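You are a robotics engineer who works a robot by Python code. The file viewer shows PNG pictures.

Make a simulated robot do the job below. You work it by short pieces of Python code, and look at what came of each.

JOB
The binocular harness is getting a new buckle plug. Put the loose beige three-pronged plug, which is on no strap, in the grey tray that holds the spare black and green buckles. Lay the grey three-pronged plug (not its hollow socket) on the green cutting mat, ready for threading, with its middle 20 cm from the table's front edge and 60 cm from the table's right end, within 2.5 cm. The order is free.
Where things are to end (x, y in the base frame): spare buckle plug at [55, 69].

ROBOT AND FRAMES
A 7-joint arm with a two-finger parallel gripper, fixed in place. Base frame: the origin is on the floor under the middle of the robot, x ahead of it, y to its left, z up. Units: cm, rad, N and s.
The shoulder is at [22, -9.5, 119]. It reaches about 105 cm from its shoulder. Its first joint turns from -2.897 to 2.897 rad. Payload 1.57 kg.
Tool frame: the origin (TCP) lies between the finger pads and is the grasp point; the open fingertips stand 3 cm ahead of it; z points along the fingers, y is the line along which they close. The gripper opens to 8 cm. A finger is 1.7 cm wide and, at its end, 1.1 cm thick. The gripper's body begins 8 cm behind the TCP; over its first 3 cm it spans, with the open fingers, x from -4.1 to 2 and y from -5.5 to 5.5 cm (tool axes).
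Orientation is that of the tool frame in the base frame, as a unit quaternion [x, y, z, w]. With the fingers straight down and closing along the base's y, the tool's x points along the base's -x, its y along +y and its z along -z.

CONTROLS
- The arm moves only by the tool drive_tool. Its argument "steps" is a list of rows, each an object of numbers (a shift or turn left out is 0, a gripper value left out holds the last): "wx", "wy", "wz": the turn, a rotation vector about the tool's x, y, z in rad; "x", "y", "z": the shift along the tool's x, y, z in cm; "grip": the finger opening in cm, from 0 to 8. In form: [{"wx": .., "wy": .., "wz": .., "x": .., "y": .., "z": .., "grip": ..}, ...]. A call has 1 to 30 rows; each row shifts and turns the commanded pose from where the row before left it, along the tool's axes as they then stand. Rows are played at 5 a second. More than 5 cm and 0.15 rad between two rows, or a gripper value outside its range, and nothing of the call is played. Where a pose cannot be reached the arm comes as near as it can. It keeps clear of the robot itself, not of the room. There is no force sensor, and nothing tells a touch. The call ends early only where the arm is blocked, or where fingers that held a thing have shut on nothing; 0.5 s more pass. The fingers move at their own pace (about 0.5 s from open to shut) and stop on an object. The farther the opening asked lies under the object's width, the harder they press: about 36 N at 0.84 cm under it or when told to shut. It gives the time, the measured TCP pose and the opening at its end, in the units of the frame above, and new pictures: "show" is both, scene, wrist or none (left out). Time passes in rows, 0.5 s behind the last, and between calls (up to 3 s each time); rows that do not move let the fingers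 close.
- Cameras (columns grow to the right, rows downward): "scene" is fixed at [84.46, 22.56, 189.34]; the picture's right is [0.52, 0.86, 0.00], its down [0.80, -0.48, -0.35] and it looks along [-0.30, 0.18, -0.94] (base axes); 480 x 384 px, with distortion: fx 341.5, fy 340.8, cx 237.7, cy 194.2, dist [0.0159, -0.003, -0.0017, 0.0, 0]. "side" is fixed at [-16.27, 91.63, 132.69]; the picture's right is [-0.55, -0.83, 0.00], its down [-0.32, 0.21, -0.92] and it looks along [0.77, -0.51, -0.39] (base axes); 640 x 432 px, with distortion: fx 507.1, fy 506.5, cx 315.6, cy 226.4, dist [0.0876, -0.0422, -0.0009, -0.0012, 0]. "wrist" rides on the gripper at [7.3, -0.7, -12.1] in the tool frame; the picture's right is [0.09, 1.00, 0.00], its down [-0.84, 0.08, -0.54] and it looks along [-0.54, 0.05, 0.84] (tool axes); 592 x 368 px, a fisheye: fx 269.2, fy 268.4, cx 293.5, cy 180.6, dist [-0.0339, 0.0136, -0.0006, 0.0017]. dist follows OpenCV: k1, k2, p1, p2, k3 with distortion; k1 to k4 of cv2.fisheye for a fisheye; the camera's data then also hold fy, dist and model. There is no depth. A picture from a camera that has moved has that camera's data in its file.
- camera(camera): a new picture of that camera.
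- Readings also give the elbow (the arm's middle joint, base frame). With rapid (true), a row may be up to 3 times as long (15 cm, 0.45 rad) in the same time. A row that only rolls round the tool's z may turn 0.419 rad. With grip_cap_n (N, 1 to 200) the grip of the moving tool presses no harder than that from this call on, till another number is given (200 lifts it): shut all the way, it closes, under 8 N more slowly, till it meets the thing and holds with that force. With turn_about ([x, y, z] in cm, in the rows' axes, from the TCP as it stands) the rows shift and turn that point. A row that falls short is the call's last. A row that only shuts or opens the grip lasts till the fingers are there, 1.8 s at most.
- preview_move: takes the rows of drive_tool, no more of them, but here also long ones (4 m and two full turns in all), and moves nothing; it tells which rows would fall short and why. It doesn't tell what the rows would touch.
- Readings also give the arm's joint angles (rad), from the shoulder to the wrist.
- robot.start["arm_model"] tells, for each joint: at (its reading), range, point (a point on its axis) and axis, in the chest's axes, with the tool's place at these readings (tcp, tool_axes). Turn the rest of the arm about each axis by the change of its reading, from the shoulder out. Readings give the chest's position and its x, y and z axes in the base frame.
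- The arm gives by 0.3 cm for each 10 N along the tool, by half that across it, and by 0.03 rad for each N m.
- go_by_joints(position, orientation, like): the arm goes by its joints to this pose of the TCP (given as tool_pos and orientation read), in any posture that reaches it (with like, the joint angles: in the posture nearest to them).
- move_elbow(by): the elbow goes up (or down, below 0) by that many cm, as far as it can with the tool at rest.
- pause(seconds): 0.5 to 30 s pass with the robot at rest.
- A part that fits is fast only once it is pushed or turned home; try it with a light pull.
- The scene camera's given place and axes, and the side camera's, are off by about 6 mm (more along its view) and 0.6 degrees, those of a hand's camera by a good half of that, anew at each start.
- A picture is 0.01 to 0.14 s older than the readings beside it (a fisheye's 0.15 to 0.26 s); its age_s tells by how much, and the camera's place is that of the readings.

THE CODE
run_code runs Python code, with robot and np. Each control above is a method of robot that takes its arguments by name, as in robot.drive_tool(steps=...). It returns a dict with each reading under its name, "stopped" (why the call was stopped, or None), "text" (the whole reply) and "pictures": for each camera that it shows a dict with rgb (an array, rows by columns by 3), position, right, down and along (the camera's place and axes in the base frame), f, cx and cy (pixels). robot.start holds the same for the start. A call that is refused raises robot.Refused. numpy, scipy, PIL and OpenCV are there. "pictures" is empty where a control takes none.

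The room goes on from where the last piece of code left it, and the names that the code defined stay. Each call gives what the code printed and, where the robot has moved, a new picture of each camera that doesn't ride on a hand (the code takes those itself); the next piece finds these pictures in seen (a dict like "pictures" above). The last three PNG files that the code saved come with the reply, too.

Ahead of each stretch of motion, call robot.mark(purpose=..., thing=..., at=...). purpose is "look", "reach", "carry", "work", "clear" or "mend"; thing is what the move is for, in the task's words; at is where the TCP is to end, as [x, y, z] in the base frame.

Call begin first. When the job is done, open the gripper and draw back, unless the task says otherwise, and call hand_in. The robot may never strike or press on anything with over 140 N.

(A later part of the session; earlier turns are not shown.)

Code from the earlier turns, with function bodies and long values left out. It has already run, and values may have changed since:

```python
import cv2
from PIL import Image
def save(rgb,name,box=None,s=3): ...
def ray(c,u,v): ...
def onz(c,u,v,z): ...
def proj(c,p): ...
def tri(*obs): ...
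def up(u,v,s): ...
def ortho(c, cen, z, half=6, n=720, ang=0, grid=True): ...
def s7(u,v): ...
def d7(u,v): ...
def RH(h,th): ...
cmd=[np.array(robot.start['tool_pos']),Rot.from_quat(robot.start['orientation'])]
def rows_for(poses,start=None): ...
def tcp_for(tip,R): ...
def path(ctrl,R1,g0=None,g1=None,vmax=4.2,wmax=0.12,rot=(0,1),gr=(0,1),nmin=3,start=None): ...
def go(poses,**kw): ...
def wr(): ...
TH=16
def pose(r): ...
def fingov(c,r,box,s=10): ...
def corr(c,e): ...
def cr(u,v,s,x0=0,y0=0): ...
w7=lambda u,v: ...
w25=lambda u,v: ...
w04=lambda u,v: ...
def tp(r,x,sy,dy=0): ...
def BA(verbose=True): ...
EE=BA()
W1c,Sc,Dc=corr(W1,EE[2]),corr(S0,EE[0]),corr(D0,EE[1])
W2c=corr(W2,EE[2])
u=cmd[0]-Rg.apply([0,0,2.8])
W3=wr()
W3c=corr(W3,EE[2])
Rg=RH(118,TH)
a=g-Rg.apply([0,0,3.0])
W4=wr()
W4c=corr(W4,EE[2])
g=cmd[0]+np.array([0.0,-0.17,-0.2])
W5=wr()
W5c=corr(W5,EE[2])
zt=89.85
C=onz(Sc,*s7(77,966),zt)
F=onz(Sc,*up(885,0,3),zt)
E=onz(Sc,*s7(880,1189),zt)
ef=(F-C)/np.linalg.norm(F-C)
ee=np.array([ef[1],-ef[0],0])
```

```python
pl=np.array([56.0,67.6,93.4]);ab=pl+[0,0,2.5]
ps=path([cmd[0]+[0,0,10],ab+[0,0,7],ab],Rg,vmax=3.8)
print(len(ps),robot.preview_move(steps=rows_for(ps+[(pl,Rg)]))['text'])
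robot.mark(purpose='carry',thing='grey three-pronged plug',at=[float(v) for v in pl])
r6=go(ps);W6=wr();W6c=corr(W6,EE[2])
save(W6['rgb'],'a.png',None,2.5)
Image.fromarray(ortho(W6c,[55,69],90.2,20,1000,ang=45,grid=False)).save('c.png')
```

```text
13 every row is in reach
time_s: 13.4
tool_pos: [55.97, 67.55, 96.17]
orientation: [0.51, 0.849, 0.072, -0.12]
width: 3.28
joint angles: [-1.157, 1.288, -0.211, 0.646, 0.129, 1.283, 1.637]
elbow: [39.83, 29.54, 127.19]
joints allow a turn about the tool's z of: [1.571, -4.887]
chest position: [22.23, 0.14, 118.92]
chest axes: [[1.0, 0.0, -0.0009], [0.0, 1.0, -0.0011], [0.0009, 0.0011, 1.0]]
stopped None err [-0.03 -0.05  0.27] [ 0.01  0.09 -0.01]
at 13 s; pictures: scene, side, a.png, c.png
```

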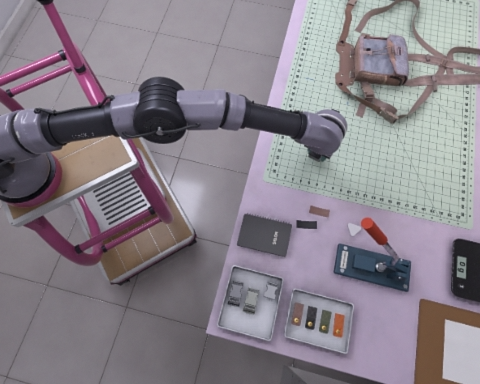

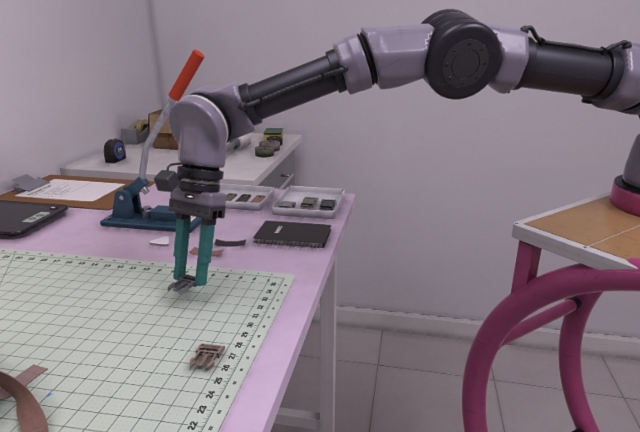

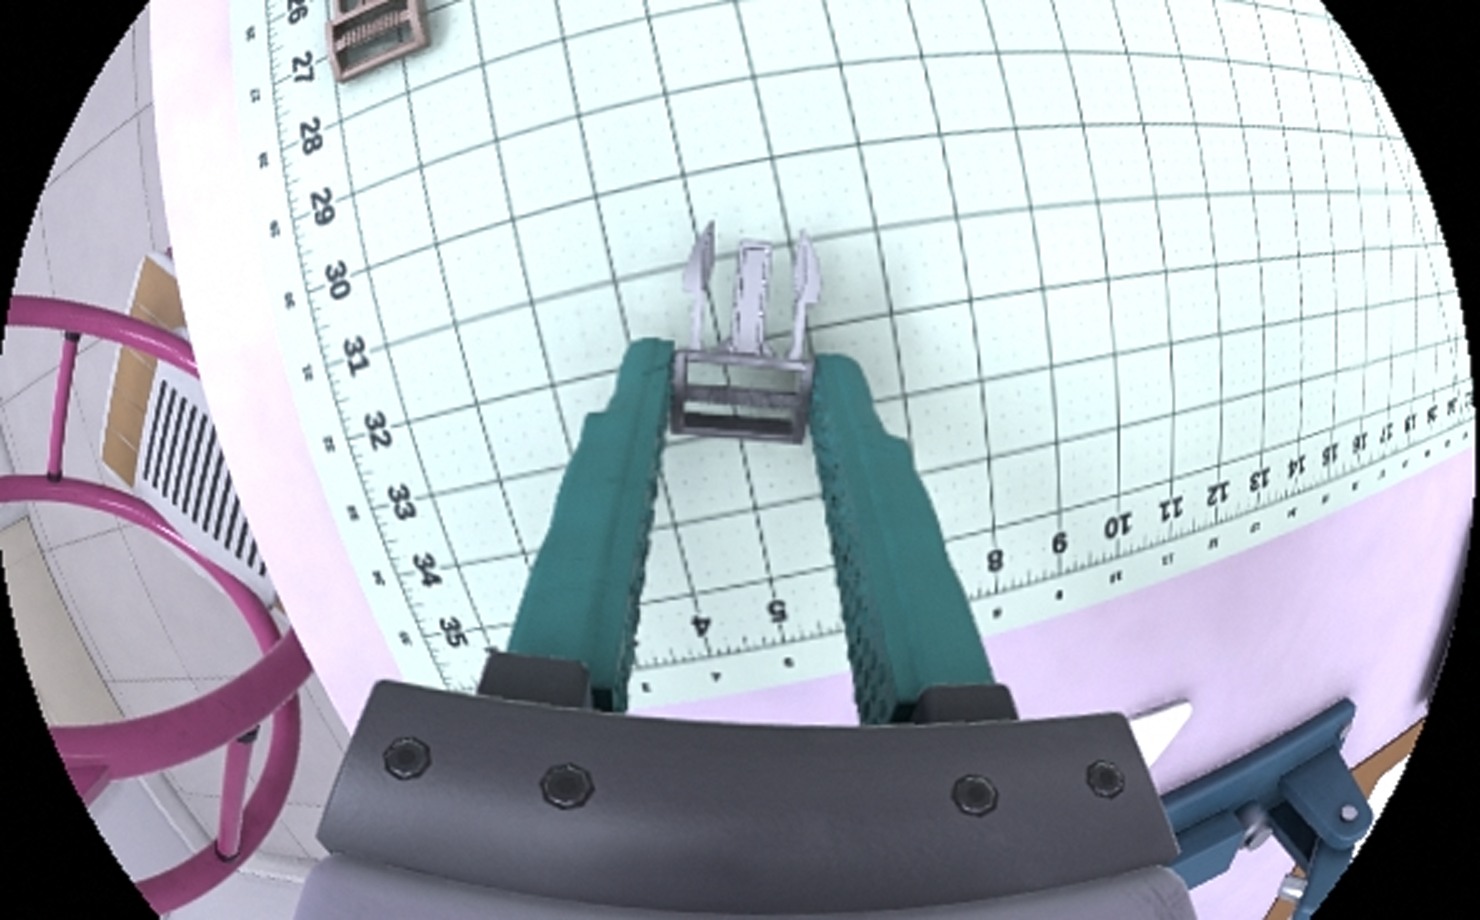

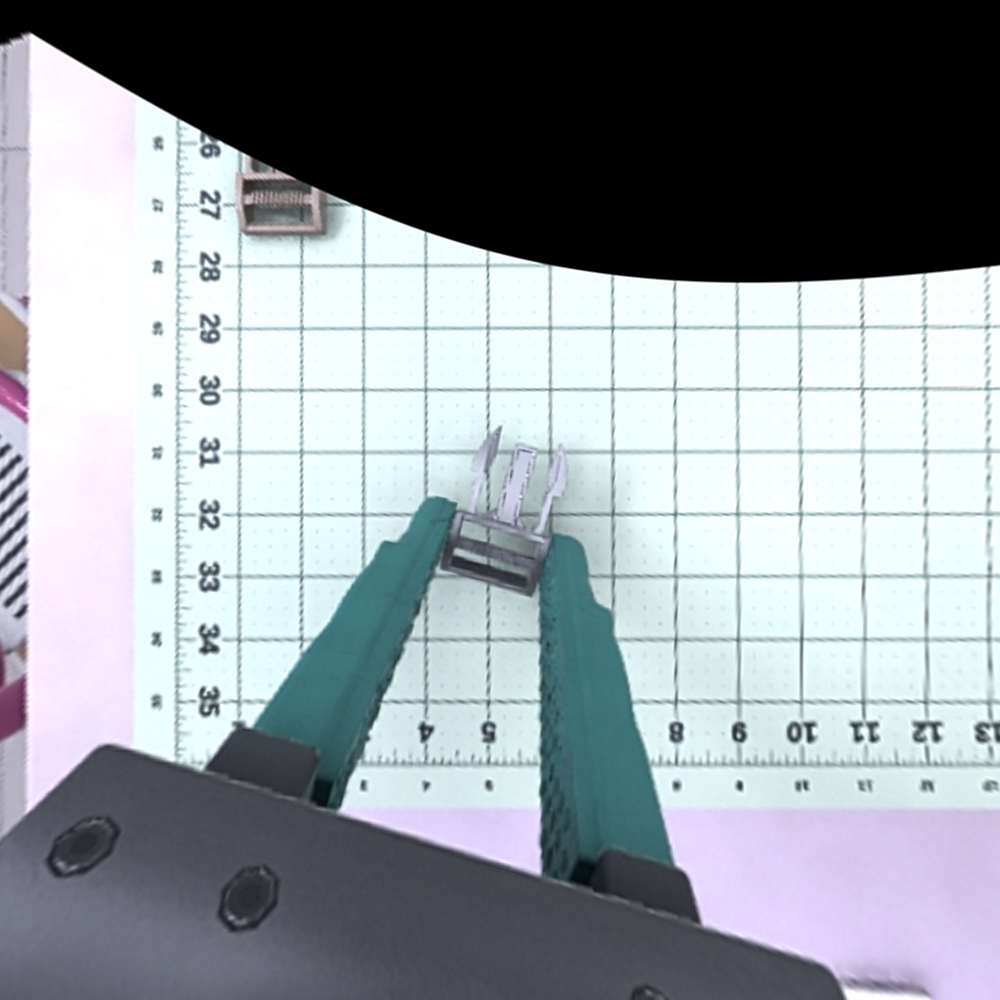

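```python
def pitch(c,cen,z,half,n=800):
    im=ortho(c,cen,z,half,n,ang=45,grid=False).astype(float).mean(2)
    g=(np.arange(n)+.5)/n*2*half-half;out=[]
    for ax,sg in((0,1),(1,-1)):
        p=np.median(im,axis=ax);p=cv2.GaussianBlur(p[None],(0,0),n/2/half*.8)[0]-p
        T=np.linspace(2.3,2.7,401);Fq=np.array([np.sum(p*np.hanning(n)*np.exp(2j*np.pi*sg*g/t)) for t in T]);i=abs(Fq).argmax()
        out.append((round(T[i],3),round(np.angle(Fq[i])/2/np.pi*T[i],2)))
    return out
print('scene',pitch(Sc,[58,75],90.2,12),pitch(Sc,[72,88],90.2,12))
print('side',pitch(Dc,[58,75],90.2,12))
for c in(Sc,Dc,W6c):print(pitch(c,[61,77],90.2,7))
print(W6c['position'])
D6=corr(seen['side'],EE[1])
Image.fromarray(fingov(D6,r6,(155,255,230,310),12)).save('a.png')
Image.fromarray(np.hstack([ortho(c,[39.7,72.5],91.0,5,500,ang=45) for c in (Sc,D6,W6c)])).save('b.png')
```

```text
scene [(np.float64(2.539), np.float64(0.84)), (np.float64(2.539), np.float64(-0.08))] [(np.float64(2.539), np.float64(-0.49)), (np.float64(2.541), np.float64(0.65))]
side [(np.float64(2.548), np.float64(0.88)), (np.float64(2.537), np.float64(0.1))]
[(np.float64(2.512), np.float64(-0.16)), (np.float64(2.529), np.float64(0.63))]
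[(np.float64(2.548), np.float64(-0.11)), (np.float64(2.542), np.float64(0.81))]
[(np.float64(2.494), np.float64(-0.38)), (np.float64(2.495), np.float64(0.51))]
[ 53.44  70.4  108.99]
at 13 s; pictures: a.png, b.png
```

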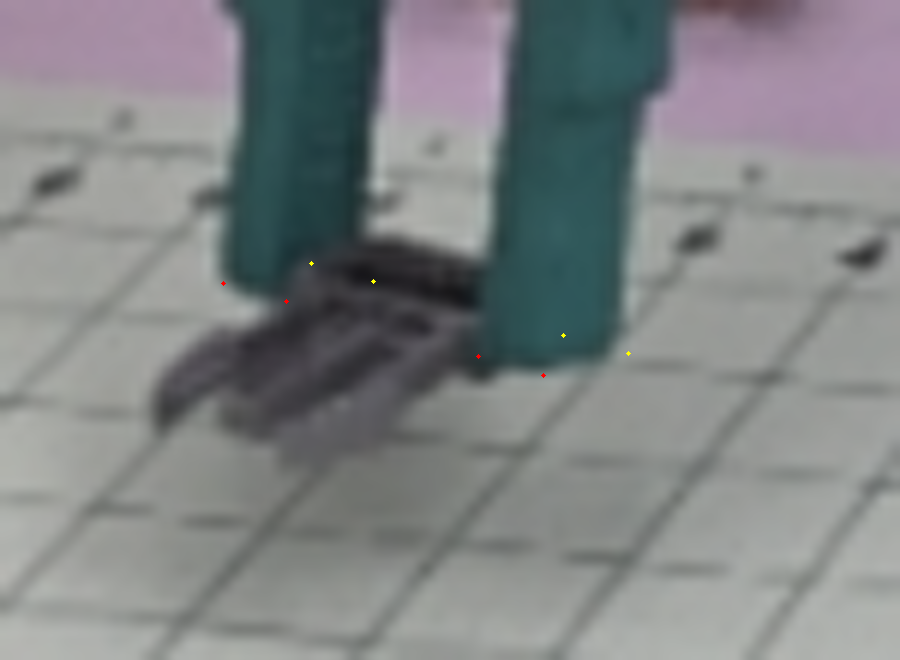

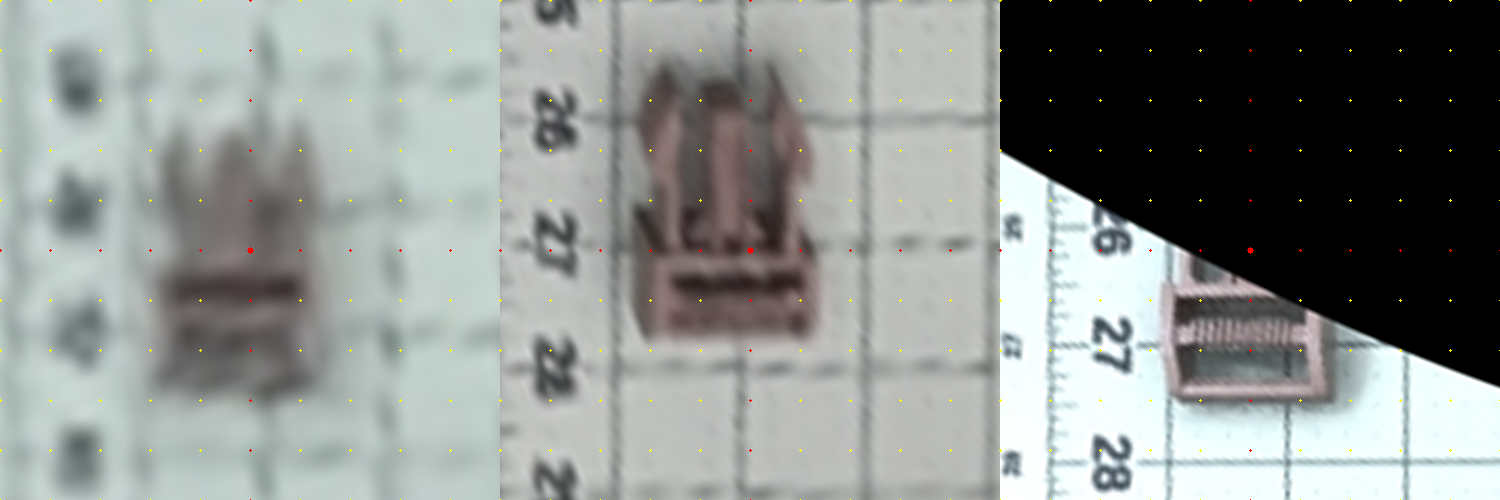

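```python
pl=np.array([56.1,67.75,93.2])
robot.mark(purpose='carry',thing='grey three-pronged plug',at=[float(v) for v in pl])
r7=go(path([pl],Rg,vmax=1.0));W7=wr();W7c=corr(W7,EE[2])
D7=corr(robot.camera(camera='side')['pictures']['side'],EE[1])
save(W7['rgb'],'a.png',None,2.5)
Image.fromarray(fingov(D7,r7,(155,270,230,325),12)).save('b.png')
print(pitch(W7c,[61,75],90.2,6),W7c['position'])
```

```text
time_s: 14.8
tool_pos: [55.9, 67.78, 93.4]
orientation: [0.51, 0.849, 0.072, -0.12]
width: 3.28
joint angles: [-1.154, 1.333, -0.204, 0.62, 0.138, 1.258, 1.644]
elbow: [40.14, 29.65, 125.56]
joints allow a turn about the tool's z of: [1.571, -4.887]
chest position: [22.23, 0.14, 118.92]
chest axes: [[1.0, 0.0, -0.0009], [0.0, 1.0, -0.0011], [0.0009, 0.0011, 1.0]]
stopped None err [-0.2   0.03  0.2 ] [ 0.01  0.09 -0.01]
[(np.float64(2.453), np.float64(1.07)), (np.float64(2.498), np.float64(-0.5))] [ 53.51  70.56 106.41]
at 15 s; pictures: scene, side, a.png, b.png
```

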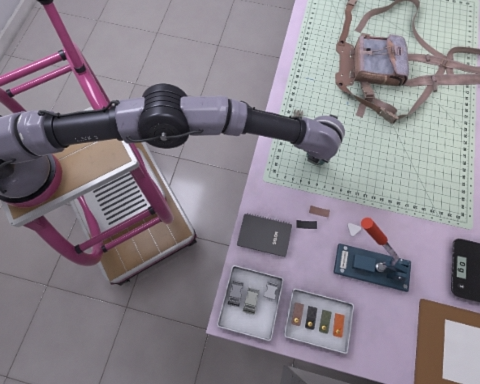

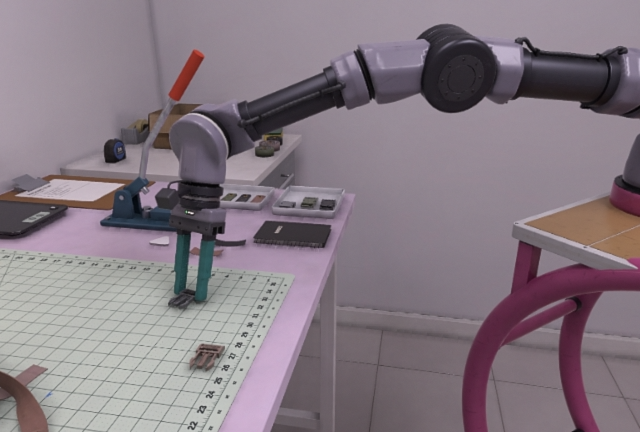

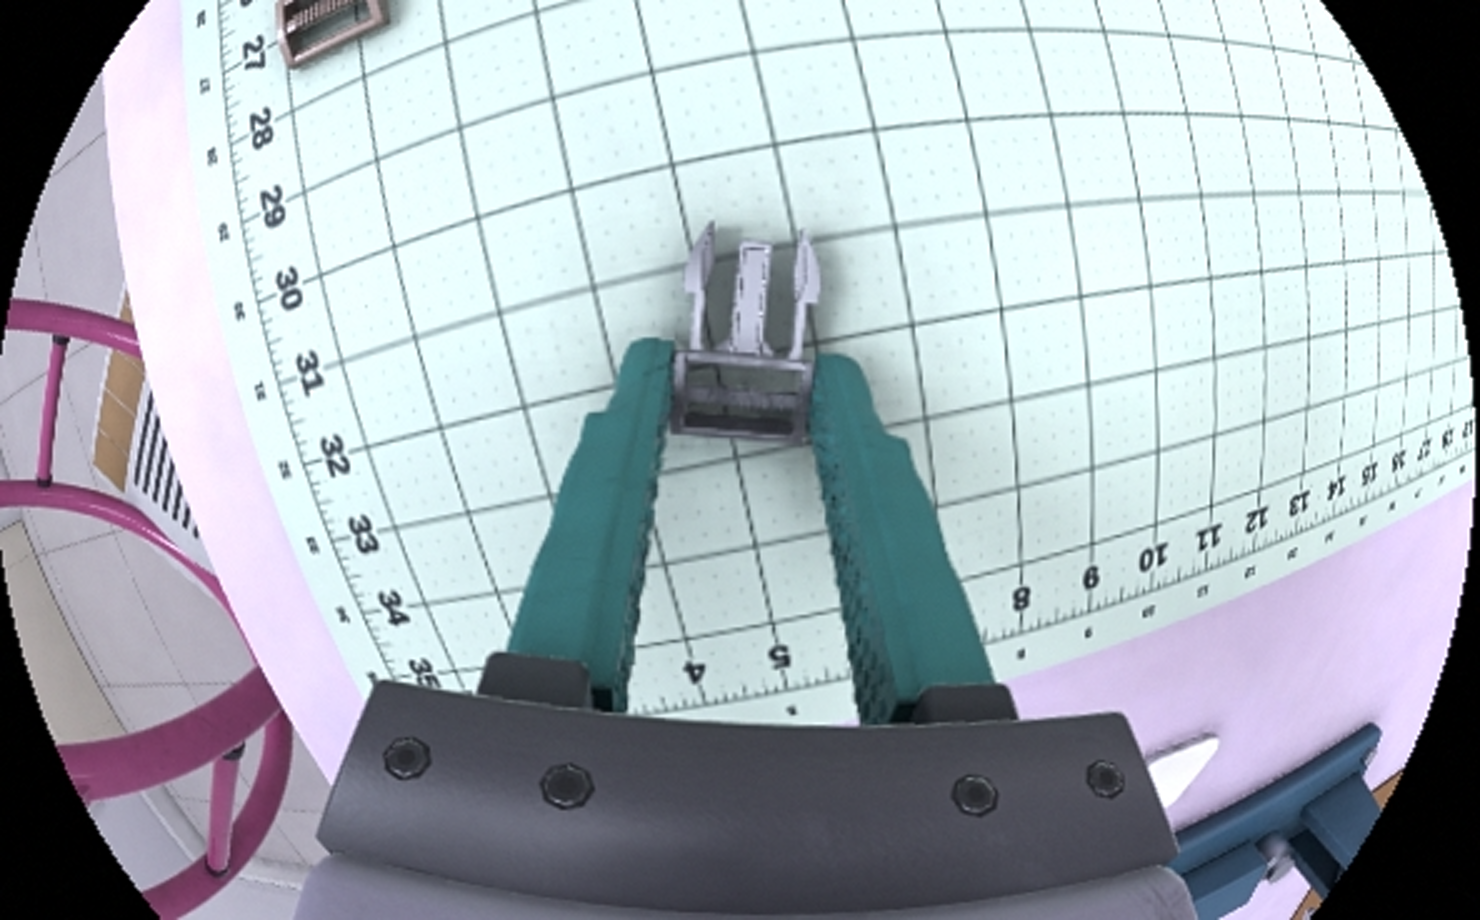

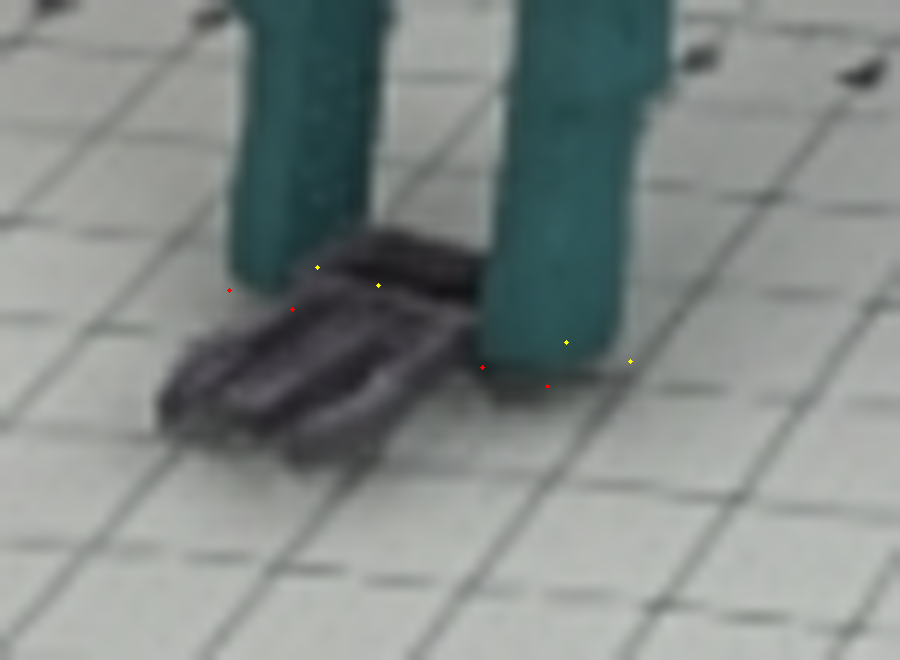

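```python
Rb=RH(135,TH)
gb=tcp_for([40.5,71.47,90.5],Rb);preb=gb-Rb.apply([0,0,3.5])
p0=cmd[0]+[0,0,-.1]
ps=path([p0-Rg.apply([0,0,9]),preb-Rb.apply([0,0,5]),preb],Rb,5.0,6.0,vmax=3.4,rot=(.2,.9),gr=(.2,.5),start=(p0,Rg))
print(len(ps),robot.preview_move(steps=rows_for([(p0,Rg,5.0)]+ps+[(gb,Rb)]))['text'])
robot.mark(purpose='clear',thing='grey three-pronged plug',at=[float(v) for v in p0])
r8=go([(p0,Rg,5.0)])
if r8['width']>4.2:
    robot.mark(purpose='reach',thing='loose beige three-pronged plug',at=[float(v) for v in gb])
    r9=go(ps)
W9=wr();W9c=corr(W9,EE[2])
save(W9['rgb'],'a.png',None,2.5)
Image.fromarray(ortho(W9c,[40.5,71.47],90.8,5,700,ang=45)).save('c.png')
```

```text
8 every row is in reach
time_s: 15.4
tool_pos: [56.09, 67.77, 93.27]
orientation: [0.51, 0.849, 0.072, -0.12]
width: 4.96
joint angles: [-1.154, 1.337, -0.206, 0.611, 0.136, 1.264, 1.644]
elbow: [40.33, 29.46, 125.44]
joints allow a turn about the tool's z of: [1.571, -4.887]
chest position: [22.23, 0.14, 118.92]
chest axes: [[1.0, 0.0, -0.0009], [0.0, 1.0, -0.0011], [0.0009, 0.0011, 1.0]]
stopped None err [-0.01  0.02  0.17] [ 0.01  0.09 -0.01]
time_s: 17.4
tool_pos: [41.77, 70.08, 96.75]
orientation: [0.378, 0.915, 0.054, -0.129]
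width: 5.95
joint angles: [-1.311, 1.208, -0.138, 0.792, 0.098, 1.23, 1.511]
elbow: [33.24, 30.92, 130.6]
joints allow a turn about the tool's z of: [1.745, -4.887]
chest position: [22.22, 0.15, 118.92]
chest axes: [[1.0, 0.0, -0.0008], [0.0, 1.0, -0.0012], [0.0008, 0.0012, 1.0]]
stopped None err [ 0.   -0.12  0.  ] [-0.04  0.08 -0.11]
at 17 s; pictures: scene, side, a.png, c.png
```

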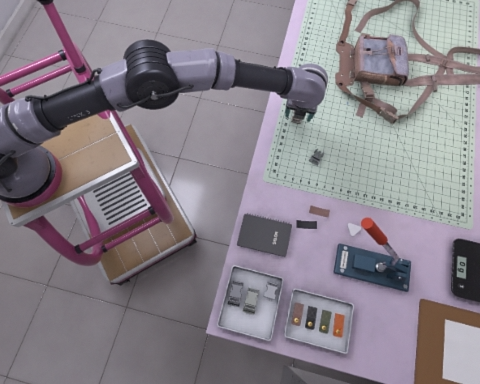

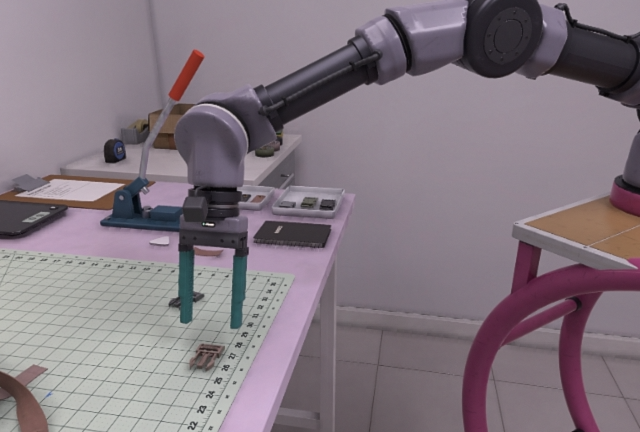

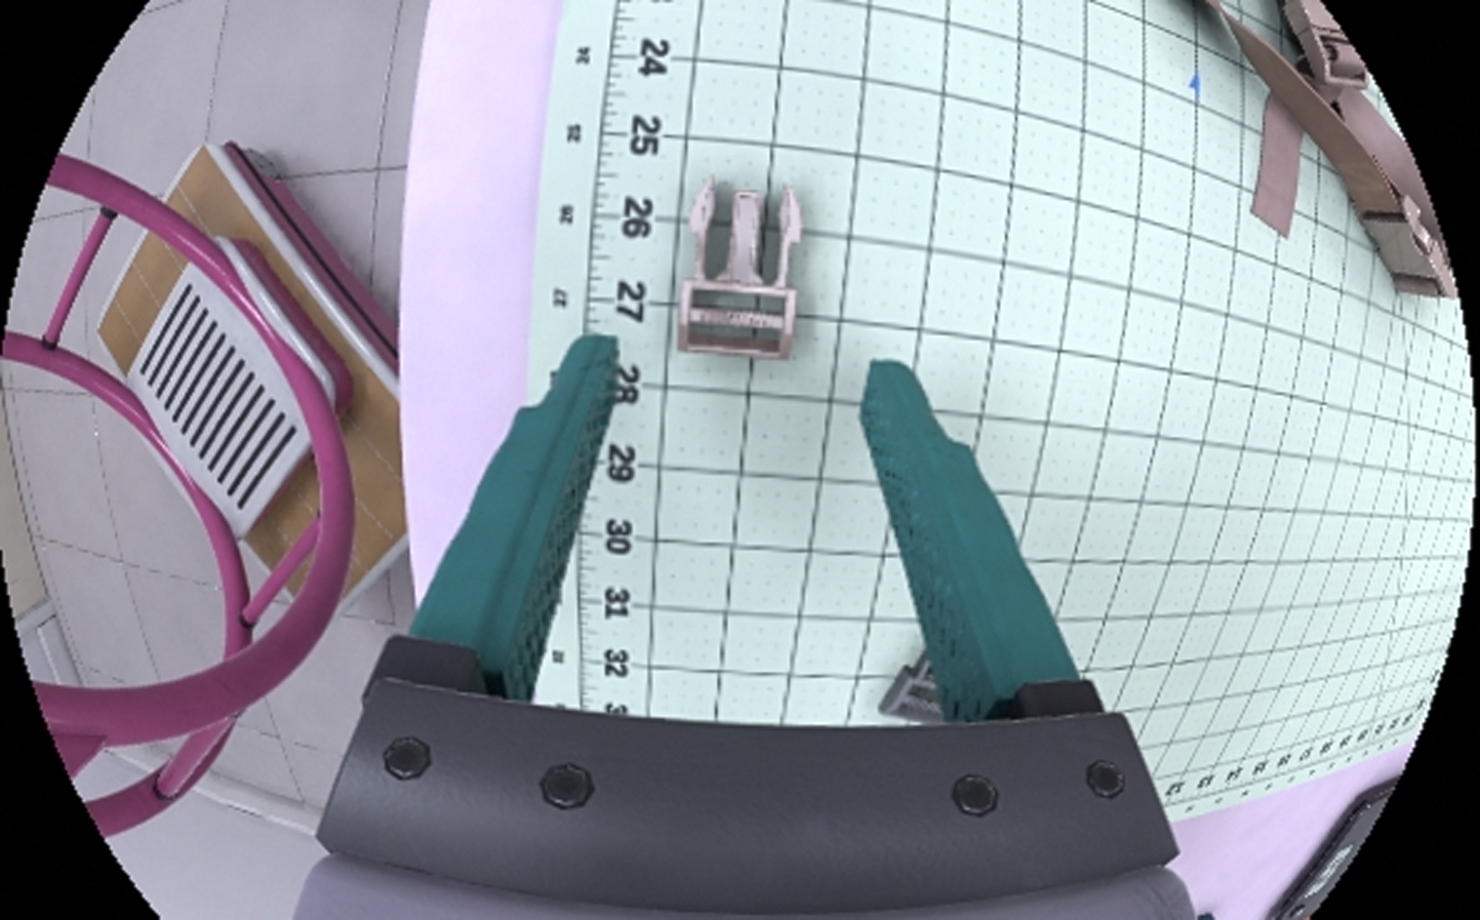

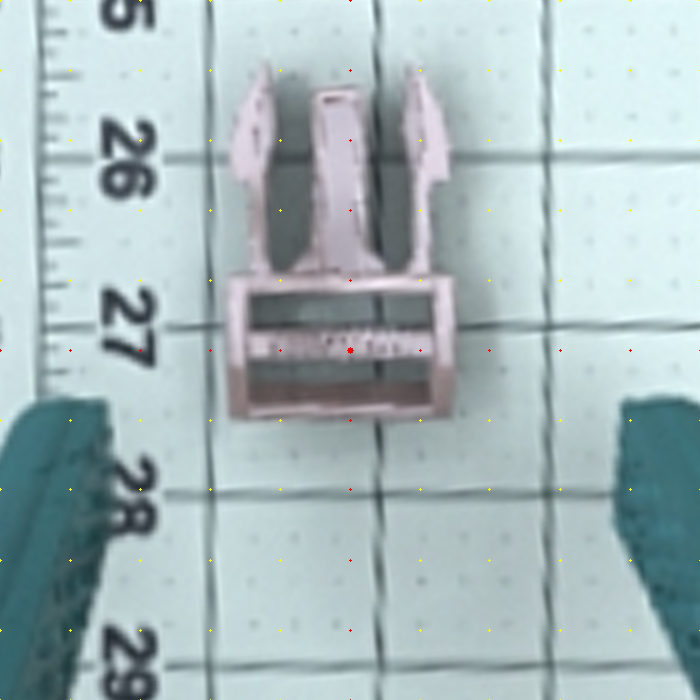

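```python
gb=tcp_for([40.22,71.65,90.42],Rb)
robot.mark(purpose='reach',thing='loose beige three-pronged plug',at=[float(v) for v in gb])
r10=go(path([gb-Rb.apply([0,0,1.5]),gb],Rb,vmax=1.4));W10=wr();W10c=corr(W10,EE[2])
D10=corr(robot.camera(camera='side')['pictures']['side'],EE[1]);S10=corr(robot.camera(camera='scene')['pictures']['scene'],EE[0])
save(W10['rgb'],'a.png',None,2.5)
Image.fromarray(fingov(D10,r10,(165,320,255,385),12)).save('b.png')
Image.fromarray(np.hstack([ortho(S10,[83,28],90.8,11,770,ang=45),ortho(S10,[55,69],90.8,5,770,ang=45)])).save('c.png')
```

```text
time_s: 18.5
tool_pos: [40.75, 71.17, 93.19]
orientation: [0.38, 0.914, 0.055, -0.129]
width: 5.95
joint angles: [-1.321, 1.285, -0.136, 0.721, 0.103, 1.218, 1.534]
elbow: [33.14, 31.96, 127.2]
joints allow a turn about the tool's z of: [1.745, -4.887]
chest position: [22.21, 0.16, 118.93]
chest axes: [[1.0, -0.0001, -0.0008], [0.0001, 1.0, -0.0012], [0.0008, 0.0012, 1.0]]
stopped None err [-0.05  0.1  -0.11] [-0.19  0.13  0.12]
at 19 s; pictures: scene, side, a.png, b.png, c.png
```

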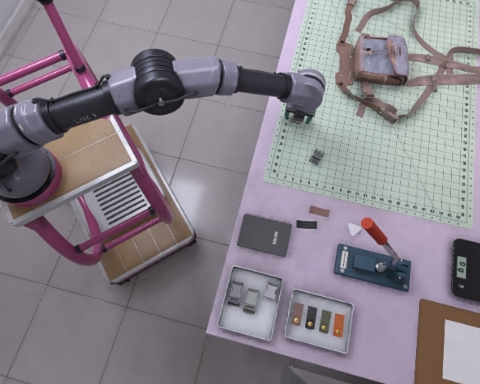

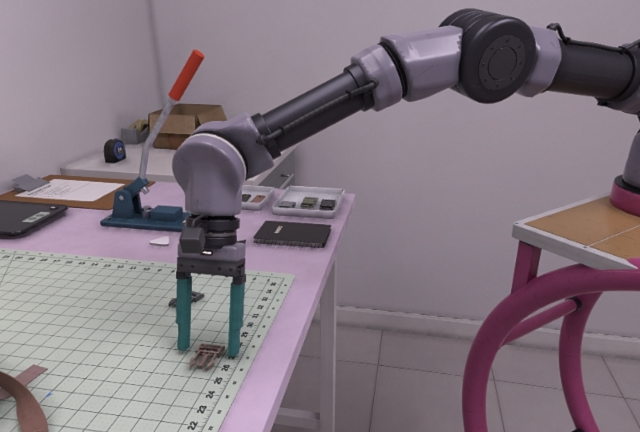

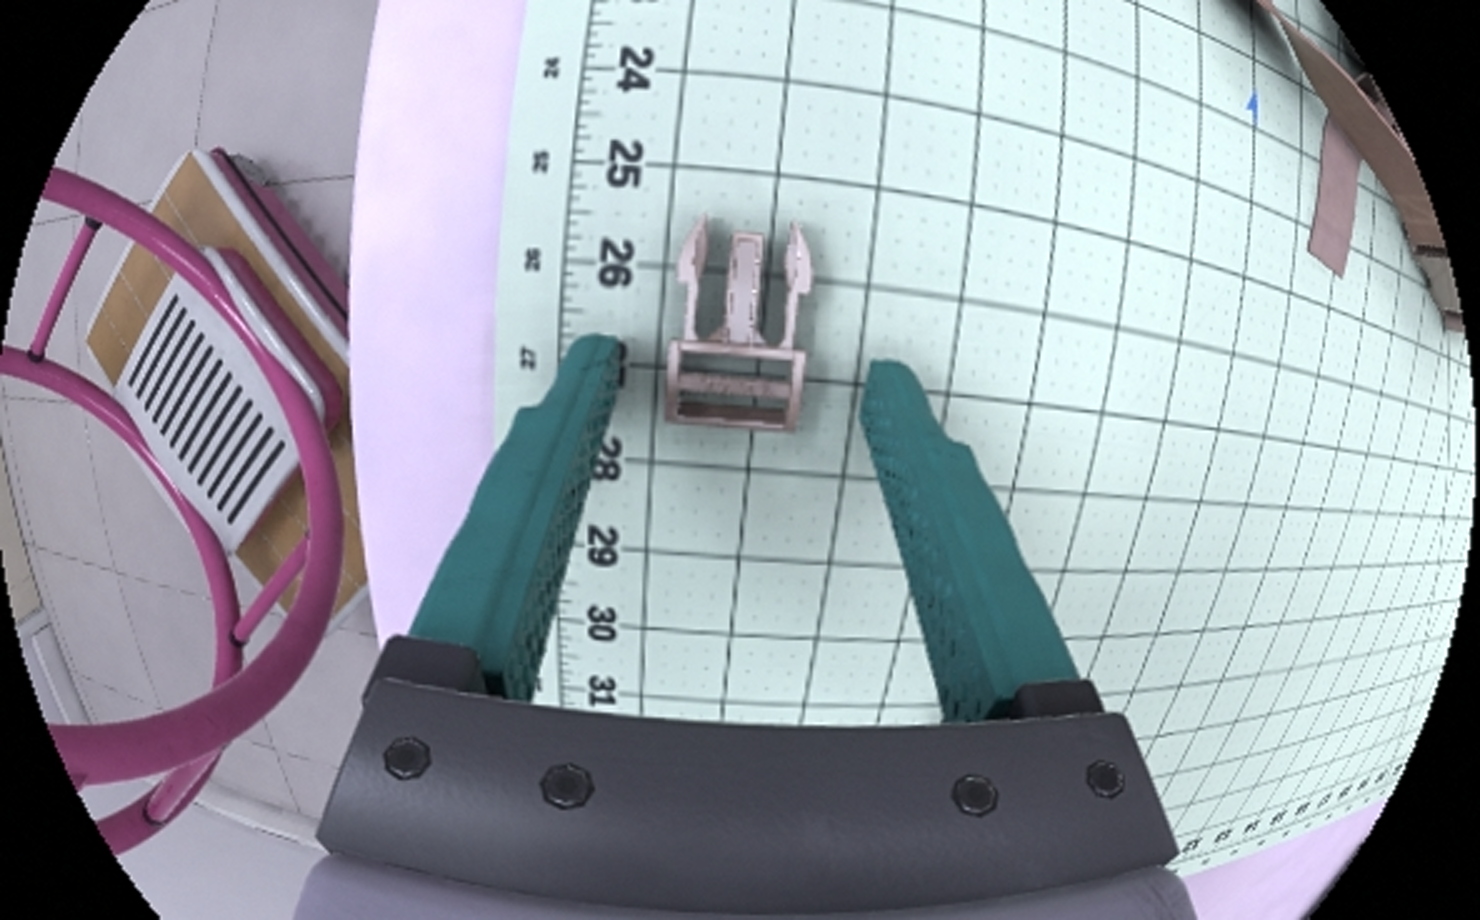

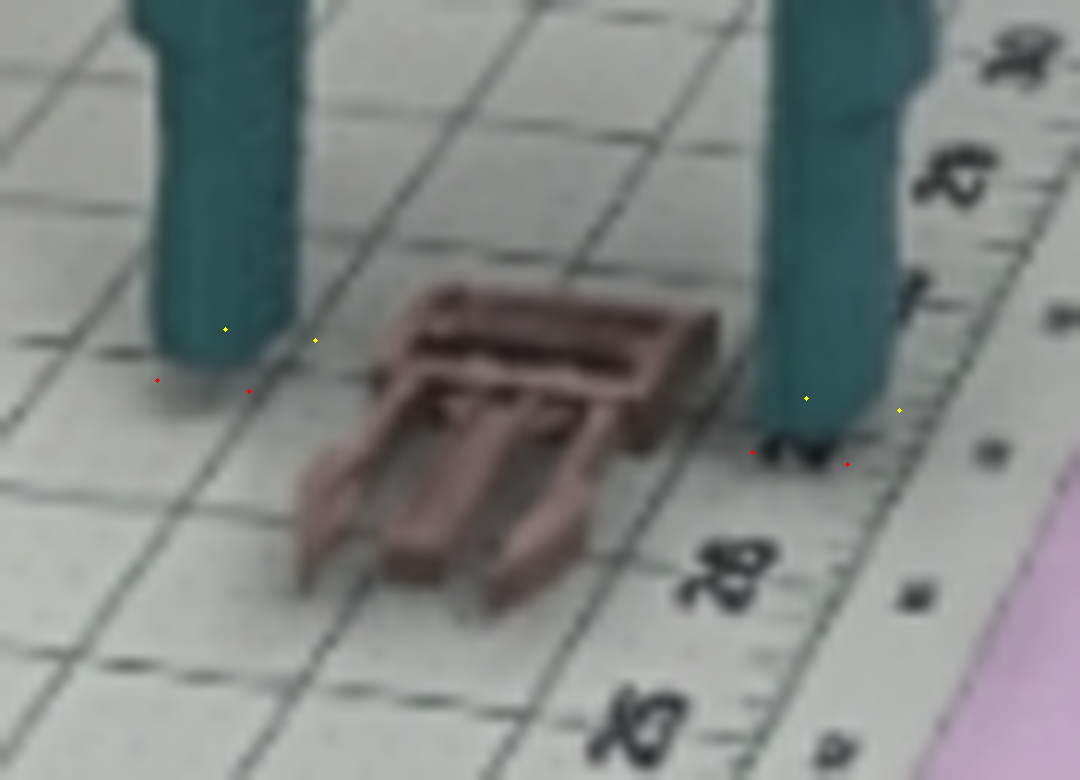

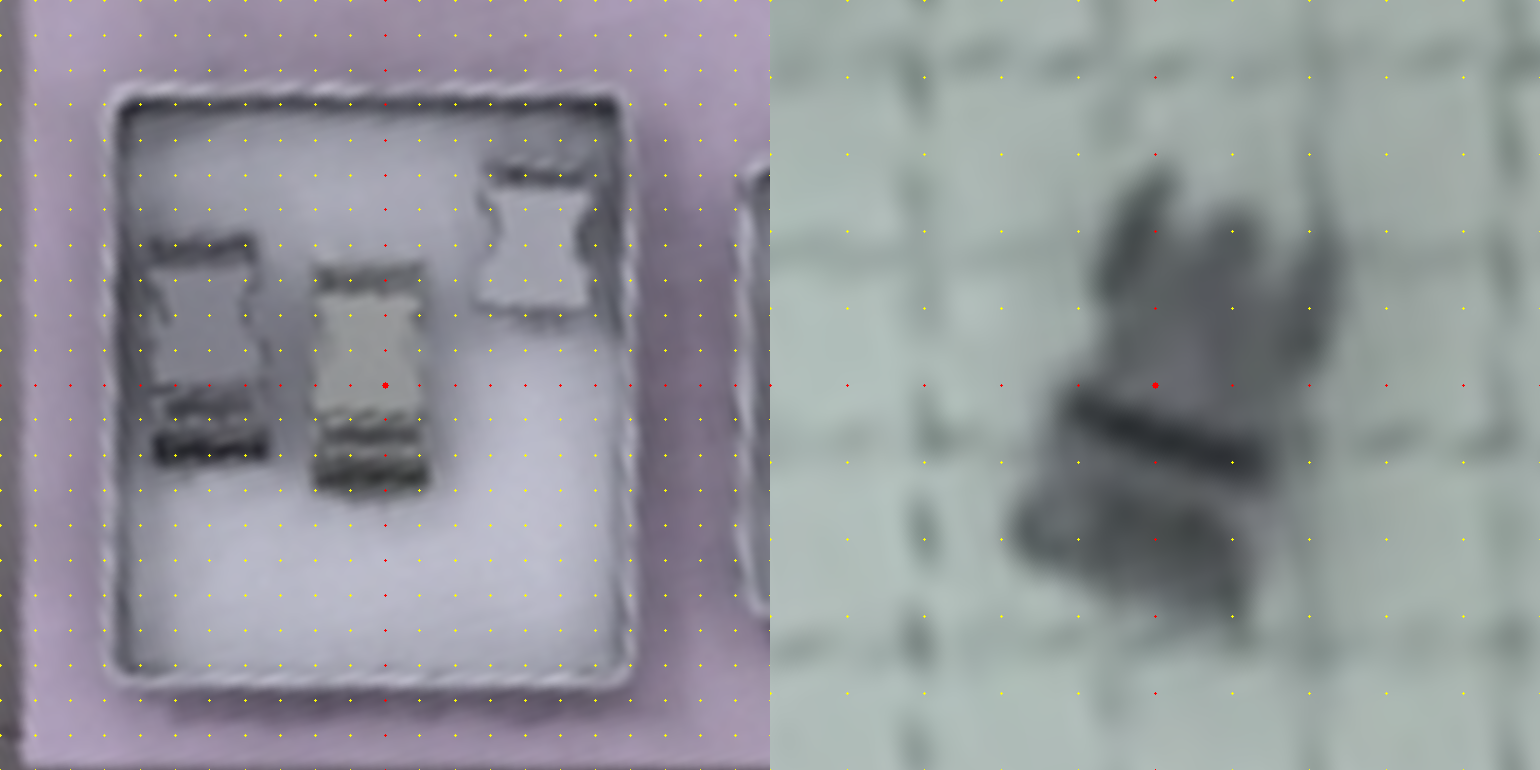

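```python
robot.mark(purpose='reach',thing='loose beige three-pronged plug',at=[float(v) for v in gb])
r11=go([(cmd[0].copy(),Rb,0.)],grip_cap_n=15);W11=wr();W11c=corr(W11,EE[2])
save(W11['rgb'],'a.png',None,2.5)
def outline(P_,n=8):
    P_=np.array(P_,float);return np.concatenate([np.linspace(P_[i],P_[(i+1)%len(P_)],n) for i in range(len(P_))])
op=4.0
shape=np.concatenate([outline([(-1.63,-1),(1.63,-1),(1.63,1.1),(1.55,2.9),(1.05,4.1),(-1.05,4.1),(-1.55,2.9),(-1.63,1.1)])]+[outline([(s*op/2,-1.2),(s*(op/2+1.1),-1.2),(s*(op/2+1.1),.85),(s*op/2,.85)]) for s in(-1,1)])
boxes=[(-2.1,1.3,-3.2,3.5),(2.6,6,1.8,6.4),(-6.7,-3.3,-2.4,4.3)];wall=(-7.4,6.5,-8.2,7.8)
def clear(x,y,h):
    a=np.radians(h-135);q=shape@np.array([[np.cos(a),np.sin(a)],[-np.sin(a),np.cos(a)]])+[x,y]
    d=min((q[:,0]-wall[0]).min(),(wall[1]-q[:,0]).min(),(q[:,1]-wall[2]).min(),(wall[3]-q[:,1]).min())
    for b in boxes:
        dx=np.maximum(b[0]-q[:,0],q[:,0]-b[1]);dy=np.maximum(b[2]-q[:,1],q[:,1]-b[3])
        d=min(d,(np.hypot(np.maximum(dx,0),np.maximum(dy,0))+np.minimum(np.maximum(dx,dy),0)).min())
    return d
for h in range(45,230,10):
    print(h,np.array(max((clear(x,y,h),x,y) for x in np.arange(0,6,.15) for y in np.arange(-7.5,-2,.15))))
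```

```text
time_s: 20.5
tool_pos: [40.8, 71.16, 93.19]
orientation: [0.38, 0.914, 0.054, -0.13]
width: 3.24
joint angles: [-1.319, 1.286, -0.136, 0.717, 0.103, 1.223, 1.532]
elbow: [33.27, 31.87, 127.17]
joints allow a turn about the tool's z of: [1.745, -4.887]
chest position: [22.21, 0.14, 118.93]
chest axes: [[1.0, 0.0, -0.0007], [0.0, 1.0, -0.0011], [0.0007, 0.0011, 1.0]]
stopped None err [-0.    0.09 -0.11] [-0.04  0.19  0.15]
45 [-0.1  2.4 -2.1]
55 [-0.42  2.7  -2.1 ]
65 [-0.51  2.7  -5.25]
75 [-0.43  2.85 -5.25]
85 [-0.31  2.85 -5.25]
95 [-0.17  3.15 -5.25]
105 [ 0.06  3.3  -5.55]
115 [ 0.46  2.7  -5.55]
125 [ 0.45  2.85 -6.  ]
135 [ 0.33  3.   -6.6 ]
145 [-0.02  3.15 -6.45]
155 [-0.27  3.45 -5.55]
165 [-0.39  3.6  -6.  ]
175 [-0.41  3.75 -5.7 ]
185 [-0.44  3.9  -5.4 ]
195 [-0.39  4.2  -5.25]
205 [-0.29  4.5  -5.1 ]
215 [-0.04  4.8  -4.95]
225 [ 0.3   4.95 -4.8 ]
at 21 s; pictures: scene, side, a.png
```

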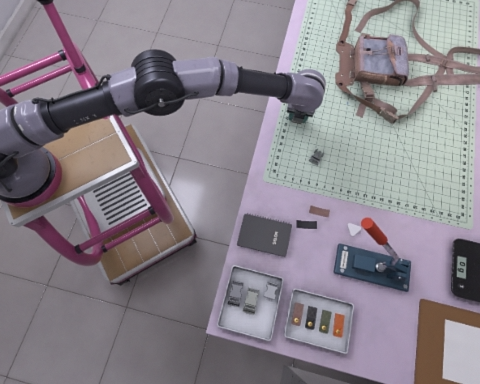

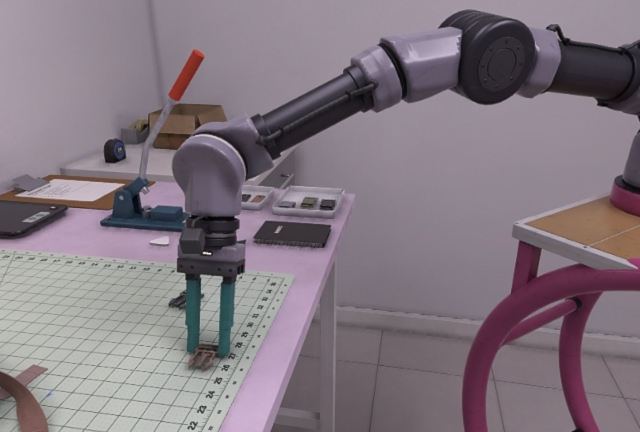

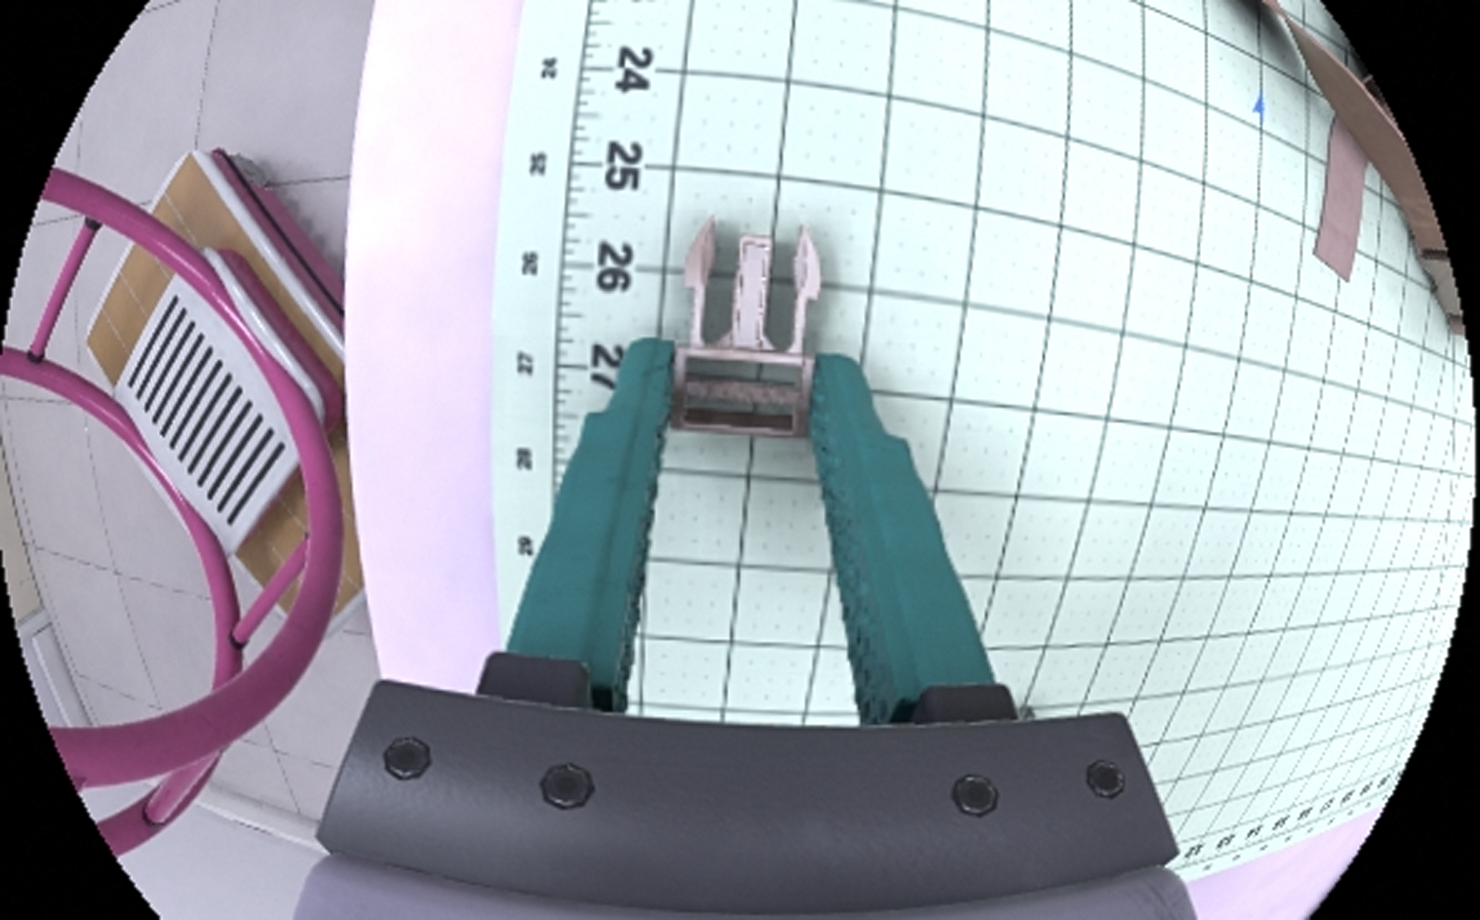

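```python
Rt=RH(120,TH)
pt=tcp_for([89.05,25.88,90.45],Rt);ab=pt+[0,0,3.5]
ps=path([cmd[0]+[0,0,12],ab+[0,0,9],ab],Rt,vmax=4.4,rot=(.15,.85))
print(len(ps),robot.preview_move(steps=rows_for(ps+[(pt,Rt)]))['text'])
robot.mark(purpose='carry',thing='loose beige three-pronged plug',at=[float(v) for v in pt])
r12=go(ps);W12=wr();W12c=corr(W12,EE[2])
save(W12['rgb'],'a.png',None,2.5)
def foot(c,z,tip,h,half=8,n=720):
    im=ortho(c,[89.05,25.88],z,half,n,ang=45)
    a=np.radians(h-135);d=np.array(tip[:2])-[89.05,25.88]
    q=shape@np.array([[np.cos(a),np.sin(a)],[-np.sin(a),np.cos(a)]])+[(d[0]+d[1])*.7071,(d[1]-d[0])*.7071]
    for x,y in q: cv2.circle(im,(int((x+half)/2/half*n),int((half-y)/2/half*n)),2,(0,0,255),-1)
    return im
p,R=pose(r12);tip=p+R.apply([0,0,3]);print(tip)
Image.fromarray(np.hstack([foot(W12c,90.7,tip,120),foot(W12c,91.55,tip,120)])).save('b.png')
```

```text
21 every row is in reach
time_s: 25.3
tool_pos: [89.44, 25.15, 96.87]
orientation: [0.492, 0.859, 0.069, -0.121]
width: 3.24
joint angles: [-0.459, 1.124, -0.148, 0.972, 0.08, 1.339, 0.843]
elbow: [58.9, 7.74, 134.3]
joints allow a turn about the tool's z of: [2.618, -4.363]
chest position: [22.0, 0.11, 119.0]
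chest axes: [[1.0, -0.0001, -0.0012], [0.0001, 1.0, -0.0002], [0.0012, 0.0002, 1.0]]
stopped None err [-0.02 -0.01  0.04] [ 0.14  0.02 -0.38]
[89.02 25.86 93.99]
at 25 s; pictures: scene, side, a.png, b.png
```

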